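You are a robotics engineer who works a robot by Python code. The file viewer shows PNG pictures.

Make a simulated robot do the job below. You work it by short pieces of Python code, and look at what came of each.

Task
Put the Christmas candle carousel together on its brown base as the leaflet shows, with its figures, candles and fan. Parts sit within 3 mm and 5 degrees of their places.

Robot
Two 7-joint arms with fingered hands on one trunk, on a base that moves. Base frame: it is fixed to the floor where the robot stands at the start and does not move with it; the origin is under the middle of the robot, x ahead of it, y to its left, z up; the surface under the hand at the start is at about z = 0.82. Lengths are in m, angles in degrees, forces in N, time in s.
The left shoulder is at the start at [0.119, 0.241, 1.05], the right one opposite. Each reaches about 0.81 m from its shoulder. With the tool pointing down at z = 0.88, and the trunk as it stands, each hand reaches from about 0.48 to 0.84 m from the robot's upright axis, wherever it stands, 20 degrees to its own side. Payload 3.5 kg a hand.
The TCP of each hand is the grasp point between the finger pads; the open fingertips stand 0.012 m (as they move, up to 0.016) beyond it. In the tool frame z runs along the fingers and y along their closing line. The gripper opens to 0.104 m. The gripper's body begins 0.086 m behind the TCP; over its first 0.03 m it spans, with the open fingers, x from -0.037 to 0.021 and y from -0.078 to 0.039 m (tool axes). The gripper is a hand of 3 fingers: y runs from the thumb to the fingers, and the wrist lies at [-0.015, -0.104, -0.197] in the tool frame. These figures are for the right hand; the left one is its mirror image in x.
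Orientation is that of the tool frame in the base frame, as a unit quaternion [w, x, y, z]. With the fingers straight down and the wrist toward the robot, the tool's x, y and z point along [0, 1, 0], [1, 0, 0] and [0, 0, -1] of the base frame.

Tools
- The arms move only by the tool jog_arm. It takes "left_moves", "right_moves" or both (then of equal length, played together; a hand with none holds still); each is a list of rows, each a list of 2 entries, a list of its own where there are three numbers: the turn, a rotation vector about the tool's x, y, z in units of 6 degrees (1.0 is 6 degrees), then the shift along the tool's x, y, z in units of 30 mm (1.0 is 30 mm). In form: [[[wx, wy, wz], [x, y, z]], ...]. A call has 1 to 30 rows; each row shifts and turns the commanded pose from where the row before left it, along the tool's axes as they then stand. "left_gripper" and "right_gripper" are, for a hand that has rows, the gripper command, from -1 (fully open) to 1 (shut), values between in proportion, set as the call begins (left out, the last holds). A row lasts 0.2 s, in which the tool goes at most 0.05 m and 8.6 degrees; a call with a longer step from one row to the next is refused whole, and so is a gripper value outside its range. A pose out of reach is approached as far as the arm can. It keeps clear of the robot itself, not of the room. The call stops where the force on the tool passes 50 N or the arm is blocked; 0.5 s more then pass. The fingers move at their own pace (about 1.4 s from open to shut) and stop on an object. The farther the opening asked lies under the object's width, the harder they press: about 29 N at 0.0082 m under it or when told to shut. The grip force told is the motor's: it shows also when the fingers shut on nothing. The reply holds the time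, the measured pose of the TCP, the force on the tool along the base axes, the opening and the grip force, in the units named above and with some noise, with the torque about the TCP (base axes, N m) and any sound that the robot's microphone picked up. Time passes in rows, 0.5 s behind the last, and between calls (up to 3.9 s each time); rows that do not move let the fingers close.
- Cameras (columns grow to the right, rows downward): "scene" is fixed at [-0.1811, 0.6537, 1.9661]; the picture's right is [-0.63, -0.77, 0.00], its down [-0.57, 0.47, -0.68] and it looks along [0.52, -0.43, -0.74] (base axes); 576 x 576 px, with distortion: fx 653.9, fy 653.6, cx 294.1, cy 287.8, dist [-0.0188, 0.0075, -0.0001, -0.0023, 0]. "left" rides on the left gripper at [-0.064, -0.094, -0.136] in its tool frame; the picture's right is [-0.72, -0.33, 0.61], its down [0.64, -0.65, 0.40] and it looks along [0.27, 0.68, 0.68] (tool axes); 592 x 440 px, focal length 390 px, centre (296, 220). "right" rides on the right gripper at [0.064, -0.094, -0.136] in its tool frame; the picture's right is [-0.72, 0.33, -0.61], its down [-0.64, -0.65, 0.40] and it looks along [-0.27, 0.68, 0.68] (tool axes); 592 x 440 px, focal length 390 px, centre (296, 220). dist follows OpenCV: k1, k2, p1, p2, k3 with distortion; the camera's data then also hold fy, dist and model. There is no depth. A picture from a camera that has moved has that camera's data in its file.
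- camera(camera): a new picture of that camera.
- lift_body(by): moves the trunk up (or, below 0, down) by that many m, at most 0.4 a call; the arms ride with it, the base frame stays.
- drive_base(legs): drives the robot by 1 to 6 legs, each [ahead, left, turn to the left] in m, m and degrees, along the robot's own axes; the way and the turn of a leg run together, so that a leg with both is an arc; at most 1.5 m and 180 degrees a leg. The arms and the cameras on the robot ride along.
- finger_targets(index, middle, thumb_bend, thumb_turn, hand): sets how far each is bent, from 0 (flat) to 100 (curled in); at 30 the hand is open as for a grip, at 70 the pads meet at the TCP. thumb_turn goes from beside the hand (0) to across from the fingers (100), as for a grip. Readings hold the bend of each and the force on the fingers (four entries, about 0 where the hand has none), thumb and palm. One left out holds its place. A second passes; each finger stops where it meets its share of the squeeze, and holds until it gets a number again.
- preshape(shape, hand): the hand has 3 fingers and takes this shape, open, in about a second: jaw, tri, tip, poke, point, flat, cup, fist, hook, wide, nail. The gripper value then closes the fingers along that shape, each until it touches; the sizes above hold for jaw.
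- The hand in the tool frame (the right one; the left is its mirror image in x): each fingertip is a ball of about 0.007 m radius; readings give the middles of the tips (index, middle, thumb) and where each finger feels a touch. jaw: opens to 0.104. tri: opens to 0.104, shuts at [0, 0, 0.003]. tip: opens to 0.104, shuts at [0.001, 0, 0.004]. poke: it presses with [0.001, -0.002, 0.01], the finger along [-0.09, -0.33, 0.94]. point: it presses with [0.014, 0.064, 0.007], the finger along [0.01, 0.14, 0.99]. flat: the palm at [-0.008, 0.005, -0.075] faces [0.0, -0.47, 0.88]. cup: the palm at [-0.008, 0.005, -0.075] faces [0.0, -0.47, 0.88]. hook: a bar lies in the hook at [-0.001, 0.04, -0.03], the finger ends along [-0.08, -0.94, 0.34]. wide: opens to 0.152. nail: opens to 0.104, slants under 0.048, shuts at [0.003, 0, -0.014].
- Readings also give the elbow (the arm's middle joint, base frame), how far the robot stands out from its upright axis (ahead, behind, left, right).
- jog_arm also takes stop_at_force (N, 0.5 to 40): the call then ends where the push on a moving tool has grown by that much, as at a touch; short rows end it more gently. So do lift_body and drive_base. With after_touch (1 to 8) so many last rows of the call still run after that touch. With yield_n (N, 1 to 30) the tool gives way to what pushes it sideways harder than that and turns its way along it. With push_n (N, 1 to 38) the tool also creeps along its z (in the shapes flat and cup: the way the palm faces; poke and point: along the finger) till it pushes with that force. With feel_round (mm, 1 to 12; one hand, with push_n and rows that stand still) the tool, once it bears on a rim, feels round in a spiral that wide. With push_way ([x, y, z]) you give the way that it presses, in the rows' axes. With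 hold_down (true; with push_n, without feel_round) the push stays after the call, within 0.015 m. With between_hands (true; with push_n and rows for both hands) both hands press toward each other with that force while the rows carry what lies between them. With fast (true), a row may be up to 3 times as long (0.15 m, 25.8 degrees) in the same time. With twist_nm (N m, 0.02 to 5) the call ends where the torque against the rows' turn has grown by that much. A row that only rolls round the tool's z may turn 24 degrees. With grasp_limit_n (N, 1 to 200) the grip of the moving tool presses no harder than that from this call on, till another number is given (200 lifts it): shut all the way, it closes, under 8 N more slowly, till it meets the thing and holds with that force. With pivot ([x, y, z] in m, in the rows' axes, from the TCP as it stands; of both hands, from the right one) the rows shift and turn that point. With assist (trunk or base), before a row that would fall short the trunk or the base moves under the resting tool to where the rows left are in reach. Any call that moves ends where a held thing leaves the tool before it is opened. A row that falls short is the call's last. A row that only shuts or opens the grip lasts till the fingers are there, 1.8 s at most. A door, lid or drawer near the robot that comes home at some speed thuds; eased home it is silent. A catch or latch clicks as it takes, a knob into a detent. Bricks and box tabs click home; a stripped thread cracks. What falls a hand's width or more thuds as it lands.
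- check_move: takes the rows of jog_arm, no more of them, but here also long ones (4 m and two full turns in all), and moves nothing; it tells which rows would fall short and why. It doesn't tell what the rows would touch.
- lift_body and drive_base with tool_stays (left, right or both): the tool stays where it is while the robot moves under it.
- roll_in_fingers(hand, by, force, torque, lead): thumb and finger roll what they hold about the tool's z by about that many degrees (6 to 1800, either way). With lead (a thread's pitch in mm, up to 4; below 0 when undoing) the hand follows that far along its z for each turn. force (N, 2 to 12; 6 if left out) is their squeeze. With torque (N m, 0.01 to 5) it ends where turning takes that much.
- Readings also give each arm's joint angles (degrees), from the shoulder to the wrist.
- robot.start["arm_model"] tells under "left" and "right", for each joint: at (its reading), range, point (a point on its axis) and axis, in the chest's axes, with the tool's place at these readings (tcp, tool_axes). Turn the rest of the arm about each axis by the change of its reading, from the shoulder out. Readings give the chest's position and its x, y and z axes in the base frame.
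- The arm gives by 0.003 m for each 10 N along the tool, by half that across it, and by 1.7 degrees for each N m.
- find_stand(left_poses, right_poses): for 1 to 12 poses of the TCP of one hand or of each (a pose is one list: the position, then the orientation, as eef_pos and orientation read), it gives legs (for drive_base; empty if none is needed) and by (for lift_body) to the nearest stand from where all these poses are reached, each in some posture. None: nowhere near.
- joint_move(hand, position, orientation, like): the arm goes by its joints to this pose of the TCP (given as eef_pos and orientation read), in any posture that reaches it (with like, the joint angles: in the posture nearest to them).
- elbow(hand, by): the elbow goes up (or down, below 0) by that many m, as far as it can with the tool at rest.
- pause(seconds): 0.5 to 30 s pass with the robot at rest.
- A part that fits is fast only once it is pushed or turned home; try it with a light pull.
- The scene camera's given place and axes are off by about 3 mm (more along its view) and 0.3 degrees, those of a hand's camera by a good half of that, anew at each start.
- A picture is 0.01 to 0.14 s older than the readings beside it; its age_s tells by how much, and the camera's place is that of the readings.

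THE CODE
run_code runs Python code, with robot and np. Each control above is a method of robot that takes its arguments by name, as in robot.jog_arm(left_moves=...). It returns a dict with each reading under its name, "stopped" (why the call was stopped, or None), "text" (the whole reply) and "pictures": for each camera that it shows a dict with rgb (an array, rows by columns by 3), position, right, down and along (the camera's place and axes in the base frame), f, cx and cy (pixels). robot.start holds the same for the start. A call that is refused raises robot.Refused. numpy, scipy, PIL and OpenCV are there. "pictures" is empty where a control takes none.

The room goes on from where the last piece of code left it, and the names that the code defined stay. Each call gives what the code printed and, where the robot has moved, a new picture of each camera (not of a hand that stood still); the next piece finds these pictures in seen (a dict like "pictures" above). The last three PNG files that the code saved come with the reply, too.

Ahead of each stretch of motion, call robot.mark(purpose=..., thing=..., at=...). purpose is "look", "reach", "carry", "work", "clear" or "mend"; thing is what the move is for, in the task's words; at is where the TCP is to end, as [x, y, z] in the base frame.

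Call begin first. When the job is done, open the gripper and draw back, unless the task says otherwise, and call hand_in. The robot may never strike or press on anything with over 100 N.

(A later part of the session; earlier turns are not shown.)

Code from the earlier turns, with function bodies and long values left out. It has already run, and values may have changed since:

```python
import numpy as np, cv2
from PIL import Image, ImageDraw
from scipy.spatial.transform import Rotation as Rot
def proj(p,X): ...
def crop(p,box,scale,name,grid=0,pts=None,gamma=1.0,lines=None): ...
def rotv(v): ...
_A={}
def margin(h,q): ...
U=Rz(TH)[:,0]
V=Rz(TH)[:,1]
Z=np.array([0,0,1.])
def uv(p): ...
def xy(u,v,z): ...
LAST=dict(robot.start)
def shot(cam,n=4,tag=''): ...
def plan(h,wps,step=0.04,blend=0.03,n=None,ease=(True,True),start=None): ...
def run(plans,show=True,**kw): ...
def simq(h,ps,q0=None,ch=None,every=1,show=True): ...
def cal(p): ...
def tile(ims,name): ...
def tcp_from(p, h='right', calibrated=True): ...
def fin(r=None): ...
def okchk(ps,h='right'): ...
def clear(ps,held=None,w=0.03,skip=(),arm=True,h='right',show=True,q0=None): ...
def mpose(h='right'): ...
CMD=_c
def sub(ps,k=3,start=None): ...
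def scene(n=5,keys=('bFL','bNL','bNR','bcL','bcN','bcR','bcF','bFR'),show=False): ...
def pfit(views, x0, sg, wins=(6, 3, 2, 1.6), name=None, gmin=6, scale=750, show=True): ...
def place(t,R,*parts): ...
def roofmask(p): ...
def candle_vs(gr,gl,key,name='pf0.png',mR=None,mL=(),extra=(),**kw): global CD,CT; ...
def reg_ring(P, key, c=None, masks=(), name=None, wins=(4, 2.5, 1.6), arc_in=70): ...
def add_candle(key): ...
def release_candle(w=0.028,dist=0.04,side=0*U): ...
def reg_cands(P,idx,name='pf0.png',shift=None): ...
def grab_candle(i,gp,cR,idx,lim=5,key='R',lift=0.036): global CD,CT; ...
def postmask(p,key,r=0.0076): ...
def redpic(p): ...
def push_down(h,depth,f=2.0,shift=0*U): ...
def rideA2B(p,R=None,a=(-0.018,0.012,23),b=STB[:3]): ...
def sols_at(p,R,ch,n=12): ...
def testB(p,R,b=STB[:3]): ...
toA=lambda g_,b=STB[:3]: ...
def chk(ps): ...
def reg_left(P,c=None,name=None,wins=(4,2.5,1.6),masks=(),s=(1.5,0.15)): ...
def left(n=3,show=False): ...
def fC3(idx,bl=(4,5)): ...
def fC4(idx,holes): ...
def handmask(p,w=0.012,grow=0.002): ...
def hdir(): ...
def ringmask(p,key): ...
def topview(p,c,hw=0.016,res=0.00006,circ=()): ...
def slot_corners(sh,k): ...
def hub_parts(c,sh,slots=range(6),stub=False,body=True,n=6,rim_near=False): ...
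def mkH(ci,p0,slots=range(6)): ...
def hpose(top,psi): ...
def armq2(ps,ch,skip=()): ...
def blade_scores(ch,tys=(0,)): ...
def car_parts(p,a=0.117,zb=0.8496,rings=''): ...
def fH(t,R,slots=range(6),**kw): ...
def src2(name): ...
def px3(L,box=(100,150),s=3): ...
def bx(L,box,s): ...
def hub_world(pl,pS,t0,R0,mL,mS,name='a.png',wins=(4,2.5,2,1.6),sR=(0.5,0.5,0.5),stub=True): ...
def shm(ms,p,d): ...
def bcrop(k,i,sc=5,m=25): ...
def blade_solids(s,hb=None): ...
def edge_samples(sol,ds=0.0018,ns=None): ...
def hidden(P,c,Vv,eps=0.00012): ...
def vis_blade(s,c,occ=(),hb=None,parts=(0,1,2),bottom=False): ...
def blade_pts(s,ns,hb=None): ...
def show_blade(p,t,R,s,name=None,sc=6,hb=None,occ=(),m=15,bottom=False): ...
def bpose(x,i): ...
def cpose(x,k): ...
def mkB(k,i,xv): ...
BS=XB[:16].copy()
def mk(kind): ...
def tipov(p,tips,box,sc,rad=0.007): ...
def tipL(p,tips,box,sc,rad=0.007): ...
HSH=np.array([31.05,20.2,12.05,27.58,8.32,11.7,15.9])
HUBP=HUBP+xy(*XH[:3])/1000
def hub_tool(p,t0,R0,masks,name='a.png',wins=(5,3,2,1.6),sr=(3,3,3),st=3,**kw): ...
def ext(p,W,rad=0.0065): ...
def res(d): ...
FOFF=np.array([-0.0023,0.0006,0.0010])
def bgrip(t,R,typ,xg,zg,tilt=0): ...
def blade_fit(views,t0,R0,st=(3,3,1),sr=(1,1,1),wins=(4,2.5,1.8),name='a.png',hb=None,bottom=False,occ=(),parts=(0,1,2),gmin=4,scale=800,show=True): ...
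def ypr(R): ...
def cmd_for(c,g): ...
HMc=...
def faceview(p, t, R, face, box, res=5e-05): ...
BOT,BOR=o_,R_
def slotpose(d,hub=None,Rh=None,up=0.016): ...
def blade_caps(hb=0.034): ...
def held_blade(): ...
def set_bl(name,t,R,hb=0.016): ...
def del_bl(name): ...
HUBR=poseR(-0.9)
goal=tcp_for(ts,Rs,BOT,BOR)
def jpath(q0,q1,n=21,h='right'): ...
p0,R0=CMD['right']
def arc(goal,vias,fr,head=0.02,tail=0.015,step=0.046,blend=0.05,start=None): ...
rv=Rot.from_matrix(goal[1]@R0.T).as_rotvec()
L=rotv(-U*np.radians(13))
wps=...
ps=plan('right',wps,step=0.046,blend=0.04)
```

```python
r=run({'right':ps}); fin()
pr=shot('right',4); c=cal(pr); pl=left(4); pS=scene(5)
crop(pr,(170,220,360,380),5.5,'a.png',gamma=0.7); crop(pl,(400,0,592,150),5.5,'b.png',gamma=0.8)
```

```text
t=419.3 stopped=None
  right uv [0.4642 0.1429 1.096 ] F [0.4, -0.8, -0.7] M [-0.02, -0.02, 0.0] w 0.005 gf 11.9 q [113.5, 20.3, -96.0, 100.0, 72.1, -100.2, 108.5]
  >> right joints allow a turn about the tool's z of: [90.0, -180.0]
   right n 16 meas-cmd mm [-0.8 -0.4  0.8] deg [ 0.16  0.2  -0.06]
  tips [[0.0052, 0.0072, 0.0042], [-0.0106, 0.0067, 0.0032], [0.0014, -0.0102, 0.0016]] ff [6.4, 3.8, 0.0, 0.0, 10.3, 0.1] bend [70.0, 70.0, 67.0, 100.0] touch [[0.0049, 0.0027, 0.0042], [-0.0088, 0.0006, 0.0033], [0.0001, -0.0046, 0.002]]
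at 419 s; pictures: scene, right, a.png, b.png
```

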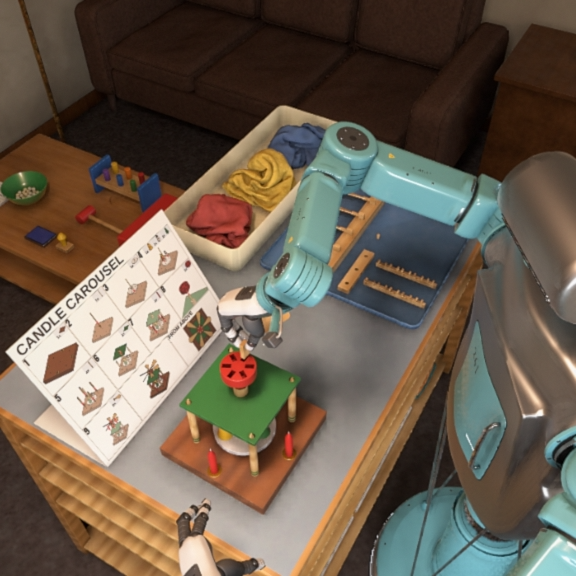

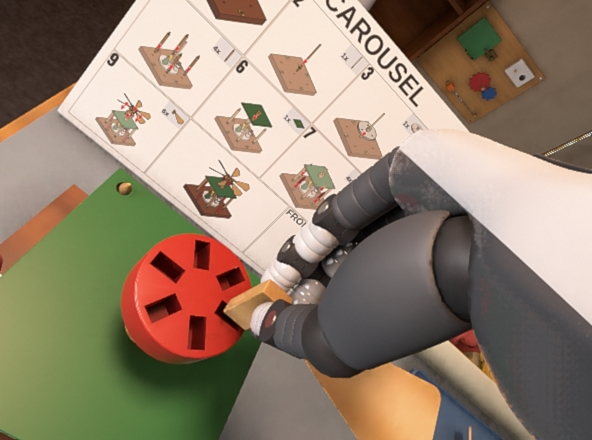

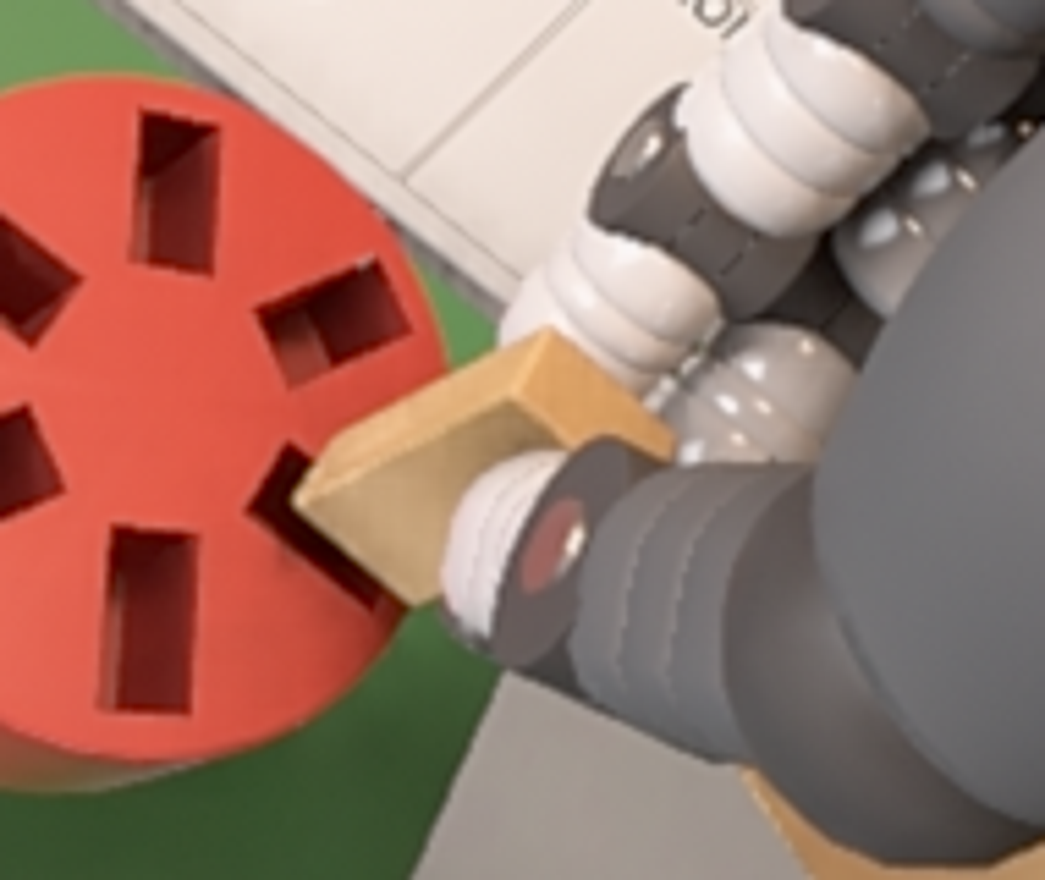

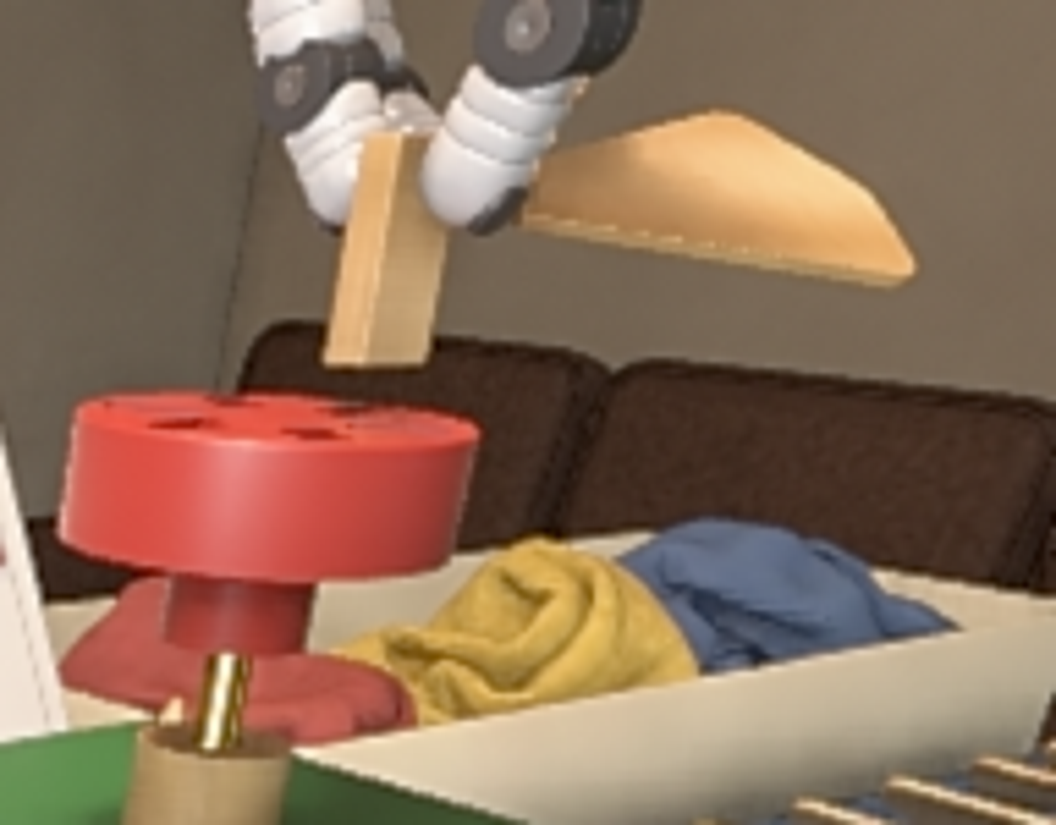

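```python
open('lib20.py','w').write('''
def prism(r,z0,z1,n=20): a=np.linspace(0,2*np.pi,n,endpoint=False); return np.array([(r*np.cos(k),r*np.sin(k),z) for k in a for z in (z0,z1)])
def bl_occ(t,R,hb=34): return [q[0]@R.T+t for q in blade_solids(BS,hb)]
def finger_masks(p,pt,Rt,tips,grow=0.0012):
    # silhouettes of the three fingers in picture p (tips in tool frame)
    out=[]
    for k,tp in enumerate(np.array(tips)):
        tp=tp+FOFF; s=-1 if k==2 else 1
        ch_=[(tp,0.0068),(tp+np.array([0,s*0.0105,-0.017]),0.0085),(tp+np.array([0,s*0.020,-0.045]),0.012),(tp+np.array([0,s*0.024,-0.09]),0.018)]
        for (a,ra),(b,rb) in zip(ch_[:-1],ch_[1:]):
            Q=[]
            for c_,r_ in ((a,ra),(b,rb)):
                W=pt+Rt@c_; v=W-p['position']; v/=np.linalg.norm(v); e1=np.cross(v,[0.1,0.1,1]); e1/=np.linalg.norm(e1); e2=np.cross(v,e1)
                Q.append(proj(p,np.array([W+(r_+grow)*(e1*np.cos(t)+e2*np.sin(t)) for t in np.linspace(0,6.28,16)])))
            out.append(cv2.convexHull(np.float32(np.vstack(Q)))[:,0].tolist())
    return out
def hubpts(pp,t,R,ref):
    cc=ref; el=np.degrees(np.arctan2(cc[2],np.hypot(*cc[:2])))
    return place(t,R,*hub_parts(cc,HSH,slots=range(6) if el>15 else (),stub=False,rim_near=True))
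def fit_all(c,pl,pS,hub0,bl0,cam0,placed=(),mR=None,wins=(3,2,1.6),shape=None,hb=34,name='a.png',sB=(2,2,2,2,2,2),sH=(.6,.6,.3,.8,.8,2),sC=(2,2,2,.4,.4,.4),tips=None,useL=True,scale=800,gmin=4):
    # hub0, bl0: (t,R) in the true frame; cam0: 6 (mm,deg; uv axes) true->right-camera world, about the hub top
    th0,Rh0=hub0; tb0,Rb0_=bl0; cam0=np.array(cam0,float); nS=0 if shape is None else len(shape[0])
    def un(x):
        H=(th0+xy(*x[:3])/1000,rotv(np.radians(xy(*x[3:6])))@Rh0); B=(tb0+xy(*x[6:9])/1000,rotv(np.radians(xy(*x[9:12])))@Rb0_); s=BS.copy(); s[15]=hb
        if nS: s[shape[0]]+=x[18:]
        return H,B,s
    def tocam(x,P,T): y=cam0+x[12:18]; Q=rotv(np.radians(xy(*y[3:]))); return (P-th0)@Q.T+th0+xy(*y[:3])/1000,T@Q.T
    def fromcam(x,p,R): y=cam0+x[12:18]; Q=rotv(np.radians(xy(*y[3:]))); return Q.T@(p-th0-xy(*y[:3])/1000)+th0,Q.T@R
    x=np.zeros(18+nS); sg=np.r_[sH,sB,sC,[] if shape is None else shape[1]]
    def views(x):
        H,B,s=un(x); pt,Rt=fromcam(x,*tcp_from(c)); Vs=[]; occP=[o for t_,R_ in placed for o in bl_occ(t_,R_,16)]
        hubS=prism(HSH[0]/1000,-HSH[1]/1000,0)@H[1].T+H[0]
        for kind,p in (('R',c),('L',pl if useL else None),('S',pS)):
            if p is None: continue
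            cp=fromcam(x,p['position'],np.eye(3))[0] if kind=='R' else p['position']
            ms=(HMc if mR is None else mR) if kind=='R' else finger_masks(p,pt,Rt,tips if tips is not None else LAST['right_fingertips'])
            if kind=='S': ms=ms+handmask(p,0.006,0.004)
            ref=H[1].T@(cp-H[0]); P,T=hubpts(p,*H,ref); okH=np.ones(len(P),bool)
            for o in bl_occ(*B,hb)+occP: okH&=~hidden(P,cp,o,-0.0007)
            okB,ns=vis_blade(s,B[1].T@(cp-B[0]),[(o-B[0])@B[1] for o in [hubS]],bottom=True)
            P,T=blade_pts(s,ns); P=P@B[1].T+B[0]
            for o in occP: okB&=~hidden(P,cp,o,-0.0007)
            def fn(x,pp,kind=kind,ref=ref,okH=okH,okB=okB,ns=ns):
                H,B,s=un(x); P1,T1=hubpts(pp,*H,ref); P2,T2=blade_pts(s,ns); P=np.vstack([P1[okH],P2[okB]@B[1].T+B[0]]); T=np.vstack([T1[okH],T2[okB]@B[1].T])
                if kind=='R': P,T=tocam(x,P,T)
                return pp,P,T
            Vs.append((p,fn,ms))
        return Vs
    # keep the prior about zero, restart the search from the last estimate
    x,sd=pfit(views(x),x,sg,wins=wins,name=name,gmin=gmin,scale=scale)
    H,B,s=un(x); pt,Rt=fromcam(x,*tcp_from(c))
    return dict(H=H,B=B,s=s,cam=cam0+x[12:18],sd=sd,tcp=(pt,Rt),ot=Rt.T@(B[0]-pt),oR=Rt.T@B[1])
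def report(F,d,hb=0.034):
    ts,Rs=slotpose(d,*F['H'],up=0); tb_,Rb_=F['B']; bot=tb_-Rb_[:,2]*hb
    e=Rs.T@(bot-ts)*1000; a=Rot.from_matrix(Rs.T@Rb_).as_euler('ZYX',degrees=True)
    print('hub',uv(F['H'][0]).round(4),ypr(F['H'][1]).round(2),'cam',F['cam'].round(2))
    print('tenon end in slot frame (out,ccw,up)',e.round(2),'yaw/pitch/roll',a.round(2),'sd',F['sd'][6:12].round(2))
    print('in hand',((F['ot']-FOFF)*1000).round(2),Rot.from_matrix((np.diag([-1,1,-1.]) if F['oR'][0,0]<0 else np.diag([1,-1,-1.]))@F['oR']).as_euler('ZYX',degrees=True).round(2))
    return e,a
''')
exec(open('lib20.py').read())
pt,Rt=tcp_from(c)
th,Rh,_,_=hub_tool(pr,HUBP+(pt-goal[0])*0,HUBR,HMc,rim_near=True,name=None,sr=(1,1,2))
cam0=np.r_[uv(th-HUBP)*1000,0,0,0]; print(cam0)
tbb,Rbb=blade_fit([(c,HMc)],pt+Rt@BOT,Rt@BOR,st=(1,1,1),sr=(3,3,3),hb=34,bottom=True,wins=(8,5,3,2))
show_blade(pl,tbb-(th-HUBP),Rbb,BS,'b.png',hb=34,bottom=True,sc=8)
```

```text
pfit med 0.13 n [212]
world [0.4638 0.1638 1.0586] rot(uv) [-0.01  0.55 -1.  ] sd [0.06 0.02 0.12 0.14 0.11 0.08]
tool [23.12  0.14 38.3 ] axis [-0.0074 -0.0125 -0.9999]
[-0.3818 -0.2736  0.547   0.      0.      0.    ]
  pfit med 0.34 n [111]
blade [0.4622 0.1435 1.1016] yaw/pitch/roll [-92.41   0.83  -1.21] sd [0.22 0.11 0.36 0.15 0.18 0.09]
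at 419 s; pictures: a.png, b.png
```

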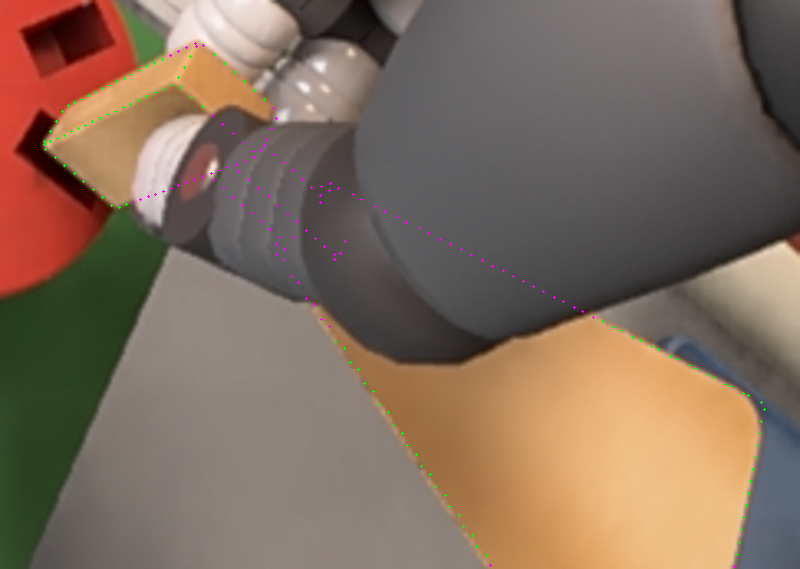

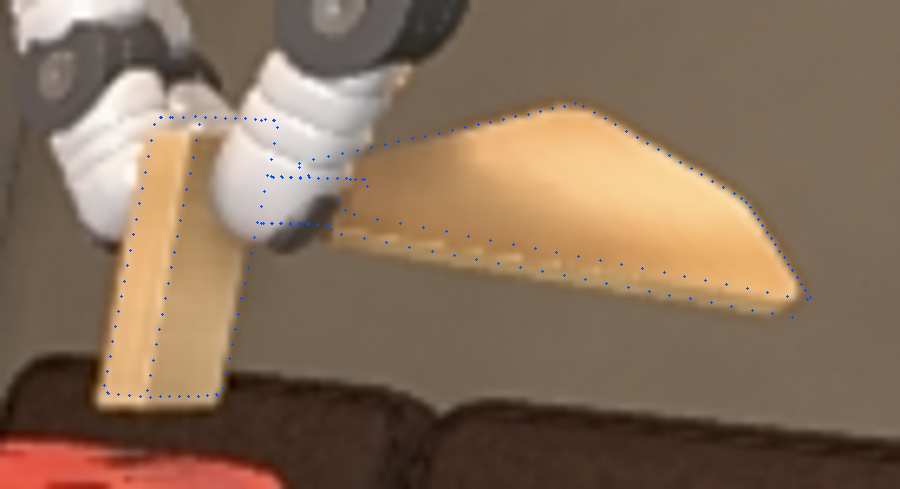

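```python
_vis0=vis_blade
def vis_blade(s,c,occ=(),hb=None,parts=(0,1,2),bottom=False):
    ok,ns=_vis0(s,c,occ,hb,parts,bottom); P,T,I,_=edge_samples(blade_solids(s,hb),ns=ns)
    ok&=~((I[:,0]==2)&((np.abs(P[:,0]-s[10]/1000)<0.0035)|(P[:,0]>s[12]/1000-0.0012)))
    return ok,ns
idx=[0,1,15,6,7,8,9,10,11,12,14]; sgs=[.4,.4,1,1,1,1,.5,2,.7,2,.3]
bl=(tbb-(th-HUBP)+xy(0.0009,0,-0.0014),Rbb)
F=fit_all(c,pl,None,(HUBP,HUBR),bl,cam0,shape=(idx,sgs),wins=(3,2,1.6),scale=950)
print(F['s'].round(2),BS.round(2)); e,a=report(F,-90); print(F['sd'][18:].round(2))
```

```text
pfit med 0.14 n [303, 248]
[ 14.34   8.09   5.8    6.68  12.4   28.93   9.3   31.33  22.85   6.14 106.97  26.32 119.34   0.97   2.38  33.75] [ 15.     7.3    5.8    6.68  12.4   28.93   9.18  30.6   22.69   5.95 106.19  25.76 119.37   0.97   2.87  16.2 ]
hub [0.4642 0.1642 1.058 ] [-0.85  0.1  -0.19] cam [-0.41 -0.37  0.6   0.24  0.4  -0.14]
tenon end in slot frame (out,ccw,up) [ 0.63 -0.96  7.42] yaw/pitch/roll [-2.08  0.13 -1.27] sd [0.29 0.35 0.17 0.1  0.26 0.14]
in hand [ 4.53 -1.61 -3.93] [-3.15  0.65 -0.54]
[0.12 0.12 0.18 0.21 0.3  0.58 0.18 0.42 0.12 0.43 0.1 ]
at 419 s; pictures: a.png
```

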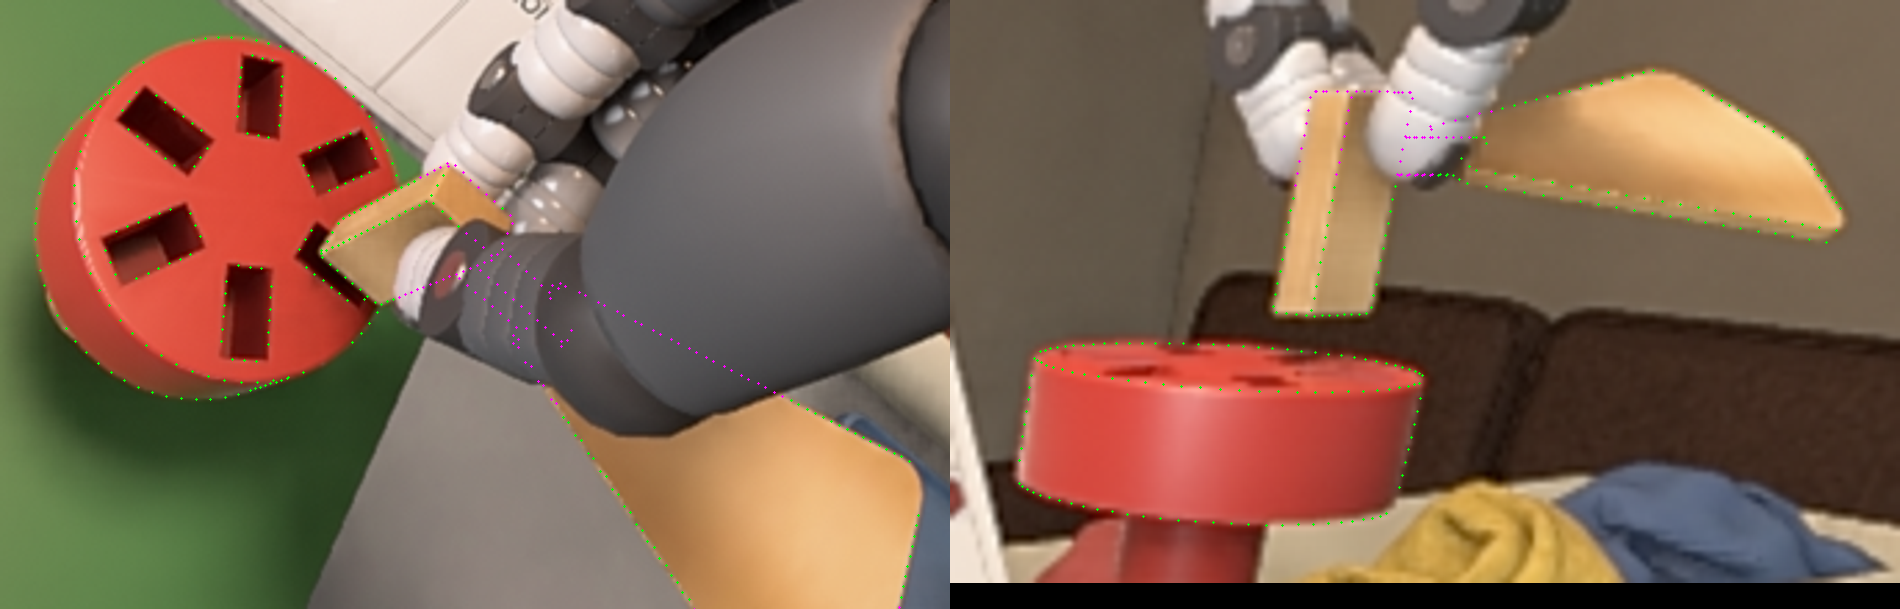

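```python
open('lib21.py','w').write('''
_EN={0:((-1,0,0),(0,-1,0)),1:((-1,0,0),(0,1,0)),2:((1,0,0),(0,-1,0)),3:((1,0,0),(0,1,0)),4:((-1,0,0),(0,0,-1)),5:((-1,0,0),(0,0,1)),6:((1,0,0),(0,0,-1)),7:((1,0,0),(0,0,1)),8:((0,-1,0),(0,0,-1)),9:((0,-1,0),(0,0,1)),10:((0,1,0),(0,0,-1)),11:((0,1,0),(0,0,1))}
def blade_pts(s,ns,hb=None,c=None,rho=0.0):
    P,T,I,_=edge_samples(blade_solids(s[:16],hb),ns=ns)
    if c is not None and rho!=0:
        P=P.copy()
        for ei,(n1,n2) in _EN.items():
            k=(I[:,0]==0)&(I[:,1]==ei); n1=np.array(n1,float); n2=np.array(n2,float); v=c-P[k].mean(0); a,b=v@n1,v@n2
            if a>0 and b>0: m=(n1+n2)/np.sqrt(2)
            else: m=np.cross(T[k][0],v); m/=np.linalg.norm(m); m*=np.sign(m@(n1+n2))
            P[k]+=rho/1000*(m-n1-n2)
    return P,T
def edge_ids(s,ns): return edge_samples(blade_solids(s[:16]),ns=ns)[2]
''')
exec(open('lib21.py').read())
src=open('lib20.py').read()
src=src.replace("s=BS.copy(); s[15]=hb","s=np.r_[BS,RHO]; s[15]=hb").replace("okB,ns=vis_blade(s,","okB,ns=vis_blade(s[:16],").replace("def fn(x,pp,kind=kind,ref=ref,okH=okH,okB=okB,ns=ns):","def fn(x,pp,kind=kind,ref=ref,okH=okH,okB=okB,ns=ns,cb=B[1].T@(cp-B[0])):").replace("P2,T2=blade_pts(s,ns);","P2,T2=blade_pts(s,ns,c=cb,rho=s[16]);")
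open('lib20.py','w').write(src); exec(src)
_es0=edge_samples
def edge_samples(sol,ds=0.0018,ns=None):
    if ns is None:
        ns=[]
        for si,(Vv,E) in enumerate(sol):
            for a,b in E: L=np.linalg.norm(Vv[b]-Vv[a]); ns.append(int(np.clip(L/(0.0009 if si==0 else 0.004),2,36 if si==0 else 14)))
    return _es0(sol,ds,ns)
BS[:15]=F['s'][:15]; BS[0]=15.0; BS[1]=7.75; RHO=0.5
idx=[0,1,15,16,6,7,10,11,12]; sgs=[.2,.2,1,.4,.5,.5,1,.4,1]
F=fit_all(c,pl,None,F['H'],F['B'],F['cam'],shape=(idx,sgs),wins=(2,1.6),name=None)
print(F['s'].round(2)); e,a=report(F,-90); print(F['sd'][18:].round(2))
def zoomfit(F,c,pl,d,name='a.png',hb=34):
    ims=[]; H,B,s=F['H'],F['B'],F['s']; y=F['cam']; Q=rotv(np.radians(xy(*y[3:])))
    for kind,p in (('R',c),('L',pl)):
        f=(lambda P:(P-H[0])@Q.T+H[0]+xy(*y[:3])/1000) if kind=='R' else (lambda P:P)
        cp=Q.T@(p['position']-H[0]-xy(*y[:3])/1000)+H[0] if kind=='R' else p['position']; cb=B[1].T@(cp-B[0])
        ok,ns=vis_blade(s[:16],cb,bottom=True,parts=(0,)); P,T=blade_pts(s,ns,c=cb,rho=s[16]); q=proj(p,f(P[ok]@B[1].T+B[0]))
        ts,Rs=slotpose(d,*H,up=0); K=np.array([(-1,-1),(1,-1),(1,1),(-1,1),(-1,-1)])*np.array([HSH[3]-HSH[2],HSH[4]])/2000
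        S=np.vstack([np.linspace(np.r_[K[i],0],np.r_[K[i+1],0],12) for i in range(4)]); q2=proj(p,f(S@Rs.T+ts))
        al=np.vstack([q,q2]); lo=(al.min(0)-8).astype(int); hi=(al.max(0)+8).astype(int); sc=min(16,900/max(hi-lo)); im=crop(p,(*lo,*hi),sc,None,gamma=0.85); dr=ImageDraw.Draw(im)
        for qq,col in ((q,(0,60,255)),(q2,(0,255,0))):
            for u_,v_ in qq: a,b=(u_+.5-lo[0])*sc,(v_+.5-lo[1])*sc; dr.ellipse([a-1.3,b-1.3,a+1.3,b+1.3],fill=col)
        ims.append(im)
    tile(ims,name)
zoomfit(F,c,pl,-90)
```

```text
pfit med 0.14 n [335, 250]
[ 14.66   8.36   5.8    6.68  12.4   28.93   9.33  31.59  22.85   6.14 107.21  26.31 120.06   0.97   2.38  33.81   0.5 ]
hub [0.4642 0.1641 1.058 ] [-0.83  0.04 -0.25] cam [-0.4  -0.36  0.59  0.42  0.5  -0.14]
tenon end in slot frame (out,ccw,up) [ 0.59 -1.    7.44] yaw/pitch/roll [-1.98  0.21 -1.54] sd [0.29 0.35 0.21 0.1  0.24 0.14]
in hand [ 4.41 -1.45 -3.89] [-3.03  0.85 -0.85]
[0.13 0.14 0.2  0.21 0.23 0.29 0.45 0.13 0.43]
at 419 s; pictures: a.png
```

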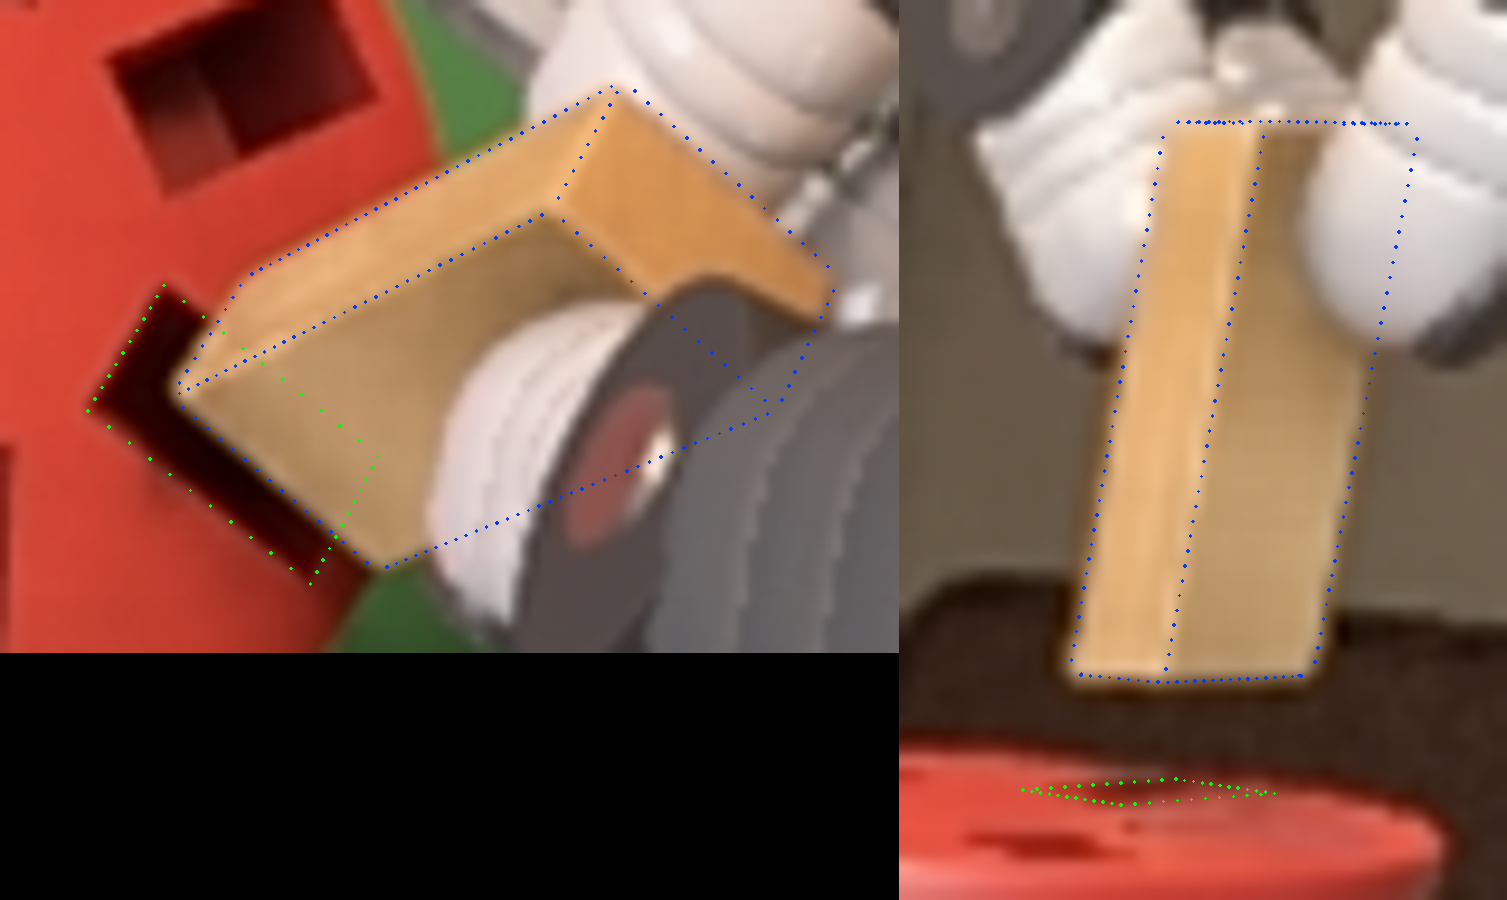

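```python
_vis1=vis_blade
def vis_blade(s,c,occ=(),hb=None,parts=(0,1,2),bottom=False):
    ok,ns=_vis1(s,c,occ,hb,parts,bottom); P,T,I,_=edge_samples(blade_solids(s[:16],hb),ns=ns)
    for ei in range(4):
        k=(I[:,0]==0)&(I[:,1]==ei); v=c-P[k].mean(0); n1,n2=_EN[ei]
        if v@np.array(n1)>0 and v@np.array(n2)>0: ok&=~k
    return ok,ns
BS[2:15]=F['s'][2:15]
for lb,wb,rho,free in [(15,7.7,0.5,[15,16]),(15,7.7,0.0,[15]),(15,7.7,0.8,[15]),(15,7.7,0.5,[0,1,15,16])]:
    BS[0],BS[1],RHO=lb,wb,rho
    F2=fit_all(c,pl,None,F['H'],F['B'],F['cam'],shape=(free,[0.5]*len(free)),wins=(2,1.6),name=None,hb=33.8)
    print(F2['s'][[0,1,15,16]].round(2)); e,a=report(F2,-90)
```

```text
pfit med 0.13 n [305, 229]
[15.    7.7  33.79  0.23]
hub [0.4643 0.1642 1.058 ] [-0.86  0.1  -0.24] cam [-0.48 -0.43  0.51  0.38  0.44 -0.12]
tenon end in slot frame (out,ccw,up) [ 0.61 -1.13  7.38] yaw/pitch/roll [-1.93  0.16 -1.59] sd [0.27 0.34 0.11 0.08 0.18 0.11]
in hand [ 4.45 -1.53 -3.78] [-2.99  0.76 -0.9 ]
  pfit med 0.13 n [303, 229]
[15.    7.7  33.72  0.  ]
hub [0.4643 0.1642 1.058 ] [-0.86  0.12 -0.26] cam [-0.49 -0.4   0.48  0.42  0.4  -0.11]
tenon end in slot frame (out,ccw,up) [ 0.71 -1.05  7.31] yaw/pitch/roll [-1.91  0.13 -1.49] sd [0.27 0.33 0.11 0.08 0.17 0.1 ]
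in hand [ 4.34 -1.5  -3.68] [-2.97  0.76 -0.79]
  pfit med 0.16 n [303, 229]
[15.    7.7  33.82  0.8 ]
hub [0.4642 0.1643 1.058 ] [-0.86  0.06 -0.2 ] cam [-0.44 -0.54  0.57  0.28  0.54 -0.13]
tenon end in slot frame (out,ccw,up) [ 0.37 -1.38  7.4 ] yaw/pitch/roll [-1.94  0.13 -1.83] sd [0.27 0.34 0.12 0.09 0.18 0.11]
in hand [ 4.75 -1.62 -3.9 ] [-3.01  0.68 -1.19]
  pfit med 0.13 n [303, 229]
[14.9   8.16 33.88  0.6 ]
hub [0.4643 0.1642 1.058 ] [-0.87  0.07 -0.24] cam [-0.46 -0.39  0.55  0.38  0.48 -0.1 ]
tenon end in slot frame (out,ccw,up) [ 0.54 -1.08  7.47] yaw/pitch/roll [-1.96  0.21 -1.55] sd [0.27 0.34 0.11 0.09 0.18 0.11]
in hand [ 4.48 -1.51 -3.9 ] [-3.02  0.82 -0.87]
at 419 s; pictures: none, as the robot has not moved
```

```python
BS[0],BS[1],RHO=15.0,7.85,0.35; HB=0.0338
F=fit_all(c,pl,None,F['H'],F['B'],F['cam'],wins=(2,1.6),name=None,hb=33.8); report(F,-90)
def aim(F,d,up,off=(0,0),rot=(0,0,0)):
    ts,Rs=slotpose(d,*F['H'],up=0); Rto=Rs@Rot.from_euler('ZYX',rot,degrees=True).as_matrix()
    tto=ts+Rs@np.array([off[0],off[1],up])/1000+Rto[:,2]*HB
    pt,Rt=F['tcp']; dR=Rto@F['B'][1].T; P0,R0=CMD['right']
    return (P0+(tto+dR@(pt-F['B'][0])-pt),dR@R0),(tto,Rto)
def look(F,d,Bexp,placed=(),name='a.png',wins=(3,2,1.6),mR=None,useL=True,sB=(1,1,1,1.5,1.5,1.5),sH=(.6,.6,.3,.8,.8,2),zoom=True):
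    global pr,c,pl
    pr=shot('right',4); c=cal(pr); pl=left(4); pt,Rt=tcp_from(c)
    # hub first in the right picture, then the blade from its place in the hand
    y=F['cam']; Q=rotv(np.radians(xy(*y[3:])))
    Bc=(pt+Rt@F['ot'],Rt@F['oR'])
    B0=(Q.T@(Bc[0]-F['H'][0]-xy(*y[:3])/1000)+F['H'][0],Q.T@Bc[1])
    F1=fit_all(c,None,None,F['H'],B0,y,placed=placed,mR=mR,wins=(5,3,2),name=None,hb=33.8,useL=False,sB=(1.5,1.5,1.5,1.5,1.5,1.5),sH=(.3,.3,.2,.5,.5,sH[5]),sC=(1.2,1.2,1.2,.3,.3,.3))
    F2=fit_all(c,pl,None,F1['H'],F1['B'],F1['cam'],placed=placed,mR=mR,wins=wins,name='b.png',hb=33.8,sB=sB,sH=sH,useL=useL,scale=900)
    e,a=report(F2,d,HB); F2['e']=e; F2['a']=a
    if zoom: zoomfit(F2,c,pl,d,name)
    return F2
g,Bexp=aim(F,-90,1.1); print((uv(g[0]-CMD['right'][0])*1000).round(2))
P0,R0=CMD['right']
ps=[(P0+(g[0]-P0)*np.array([1,1,0.45]),g[1]),(P0+(g[0]-P0)*np.array([1,1,0.85]),g[1]),g]
r=run({'right':ps},stop_at_force=2); fin()
F=look(F,-90,Bexp)
```

```text
pfit med 0.13 n [302, 229]
hub [0.4643 0.1642 1.058 ] [-0.87  0.1  -0.24] cam [-0.47 -0.42  0.52  0.38  0.44 -0.11]
tenon end in slot frame (out,ccw,up) [ 0.6  -1.11  7.38] yaw/pitch/roll [-1.93  0.16 -1.55] sd [0.27 0.33 0.07 0.06 0.15 0.1 ]
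in hand [ 4.45 -1.54 -3.79] [-2.99  0.77 -0.86]
[ 0.34  0.72 -6.44]
t=420.2 stopped=None
  right uv [0.465  0.1436 1.0911] F [0.0, 0.5, 0.2] M [0.01, 0.01, 0.0] w 0.0051 gf 12.0 q [113.1, 20.5, -96.7, 101.3, 70.1, -99.4, 107.8]
  >> right joints allow a turn about the tool's z of: [100.0, -180.0]
   right n 3 meas-cmd mm [ 0.1 -0.2  1.9] deg [0.08 0.27 0.02]
  tips [[0.0052, 0.0072, 0.0042], [-0.0106, 0.0067, 0.0032], [0.0014, -0.0102, 0.0016]] ff [6.5, 3.7, 0.0, 0.1, 10.2, 0.1] bend [70.0, 70.0, 67.0, 100.0] touch [[0.0051, 0.0025, 0.0044], [-0.0095, 0.0011, 0.0036], [-0.0003, -0.0043, 0.002]]
  pfit med 0.15 n [290]
  pfit med 0.14 n [302, 221]
hub [0.4643 0.1642 1.058 ] [-0.67  0.13 -0.15] cam [-1.07  0.75 -0.43  0.26  0.66 -0.17]
tenon end in slot frame (out,ccw,up) [0.68 0.34 1.77] yaw/pitch/roll [-0.79 -0.35 -0.36] sd [0.26 0.31 0.07 0.06 0.16 0.1 ]
in hand [ 4.49 -1.3  -3.59] [-3.85  0.54 -1.17]
at 420 s; pictures: scene, right, b.png, a.png
```

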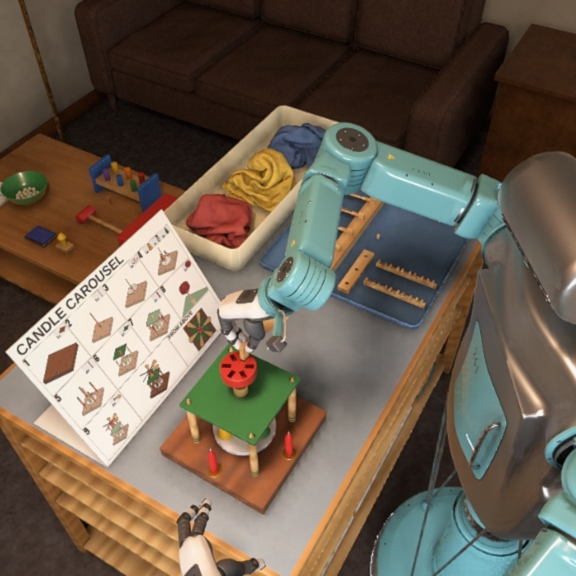

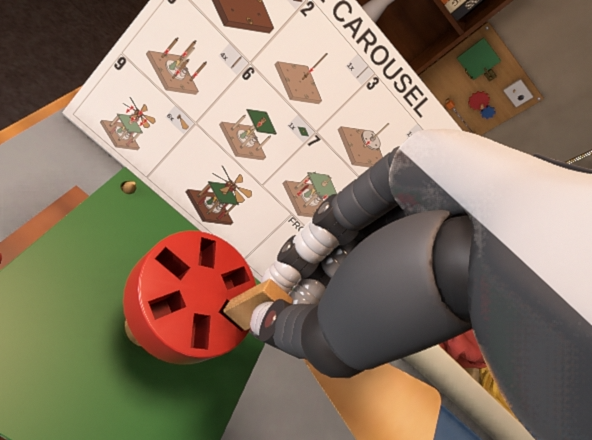

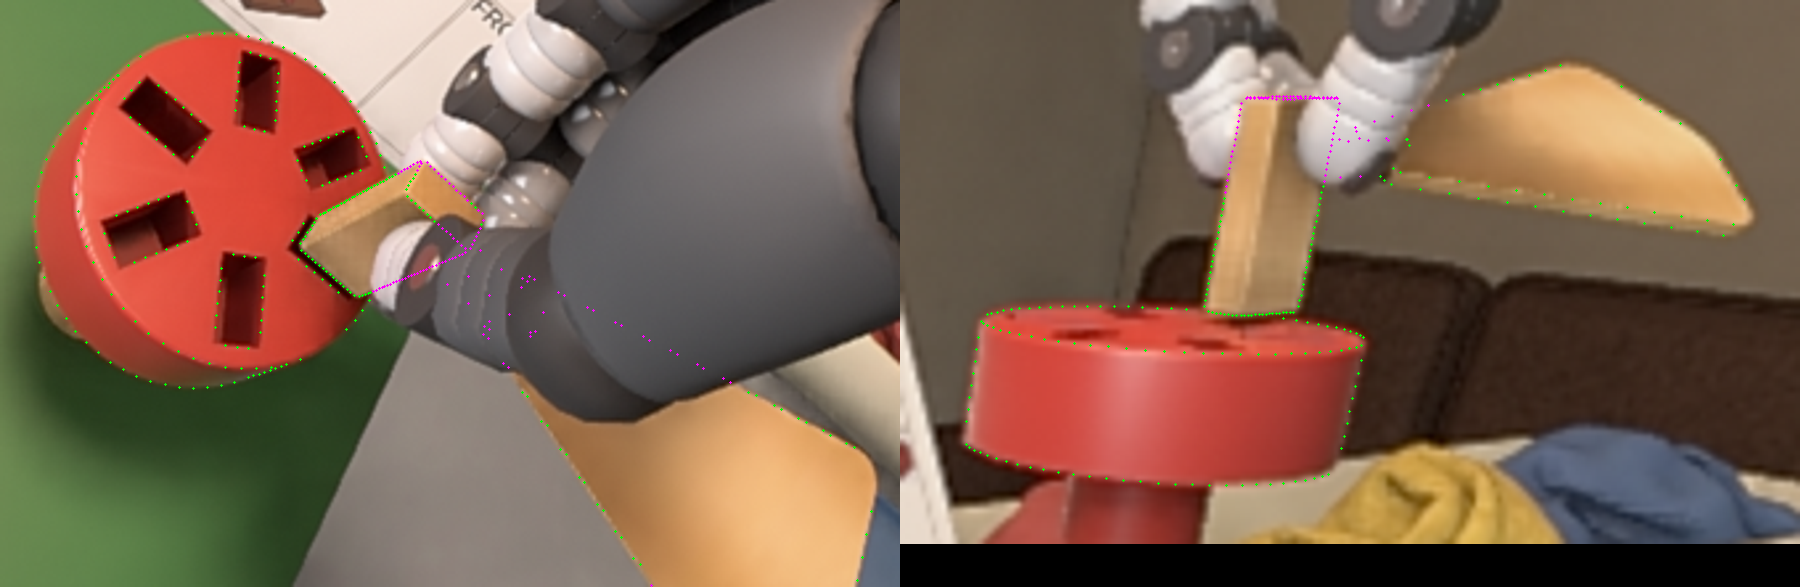

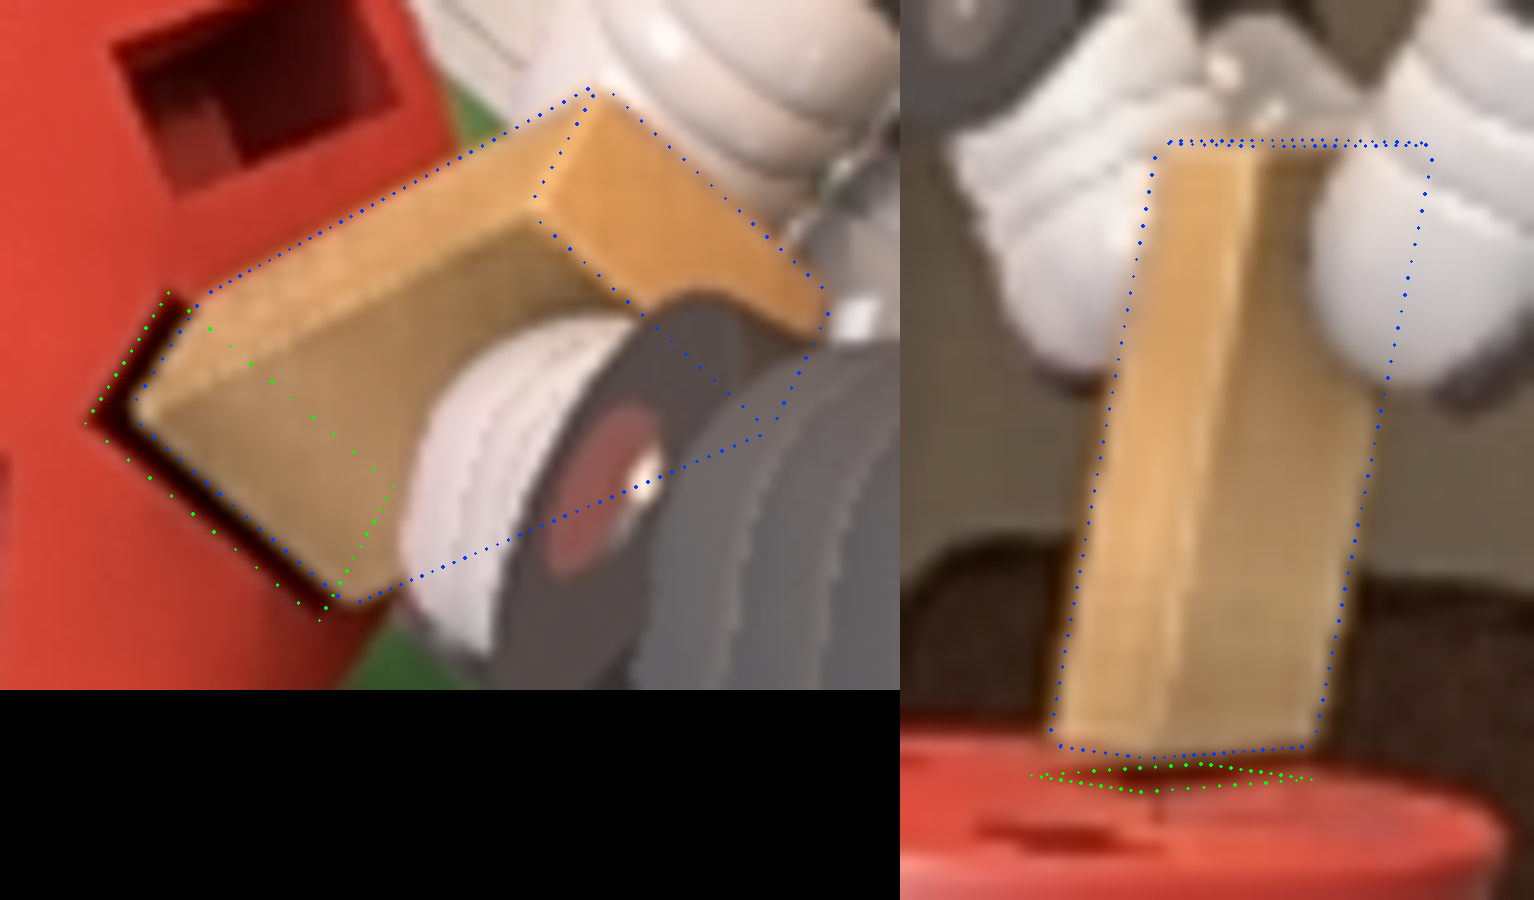

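```python
def insert(F,d,depth=19.0,f=3.0,rot=(0.6,0,0),off=(0,0),first=0.9):
    g,_=aim(F,d,min(first,F['e'][2]),off,rot); ax=slotpose(d,*F['H'])[1][:,2]; h0=min(first,F['e'][2])
    ds=[0,0.5,1.5,3]+list(np.arange(6,depth+h0,3.5))+[depth+h0]
    ps=[(g[0]-ax*s/1000,g[1]) for s in ds]; z0=mpose('right')[0][2]
    r=run({'right':ps},stop_at_force=f); fin(); print('sank',round((z0-mpose('right')[0][2])*1000-F['e'][2],1)); return r
r=insert(F,-90)
pr=shot('right',4); c=cal(pr); pl=left(4)
crop(pr,(110,220,330,380),4.5,'a.png',gamma=0.7); crop(pl,(400,20,592,150),5.5,'b.png',gamma=0.8)
```

```text
t=422.8 stopped=stopped in row 9 (right hand): the force on the tool changed by as much as was asked; the commanded pose now lies on the row's line, as far along as the tool got
  right uv [0.4637 0.1433 1.0727] F [-0.5, -0.6, 1.9] M [0.0, 0.01, -0.02] w 0.0051 gf 11.8 q [111.1, 21.0, -97.8, 103.3, 67.2, -97.9, 108.9]
  >> right joints allow a turn about the tool's z of: [100.0, -190.0] | stopped in row 9 (right hand): the force on the tool changed by as much as was asked; the commanded pose now lies on the row's line, as far along as the tool got
   right n 9 meas-cmd mm [-0.7 -0.5  3.5] deg [ 0.12 -0.05  0.  ]
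   (resync)
  tips [[0.0052, 0.0072, 0.0042], [-0.0106, 0.0067, 0.0032], [0.0014, -0.0102, 0.0016]] ff [6.7, 3.9, 0.0, 0.1, 10.7, 0.1] bend [70.0, 70.0, 67.0, 100.0] touch [[0.0044, 0.0029, 0.0039], [-0.0098, 0.0008, 0.0028], [0.0007, -0.0046, 0.0022]]
sank 17.0
at 423 s; pictures: scene, right, a.png, b.png
```

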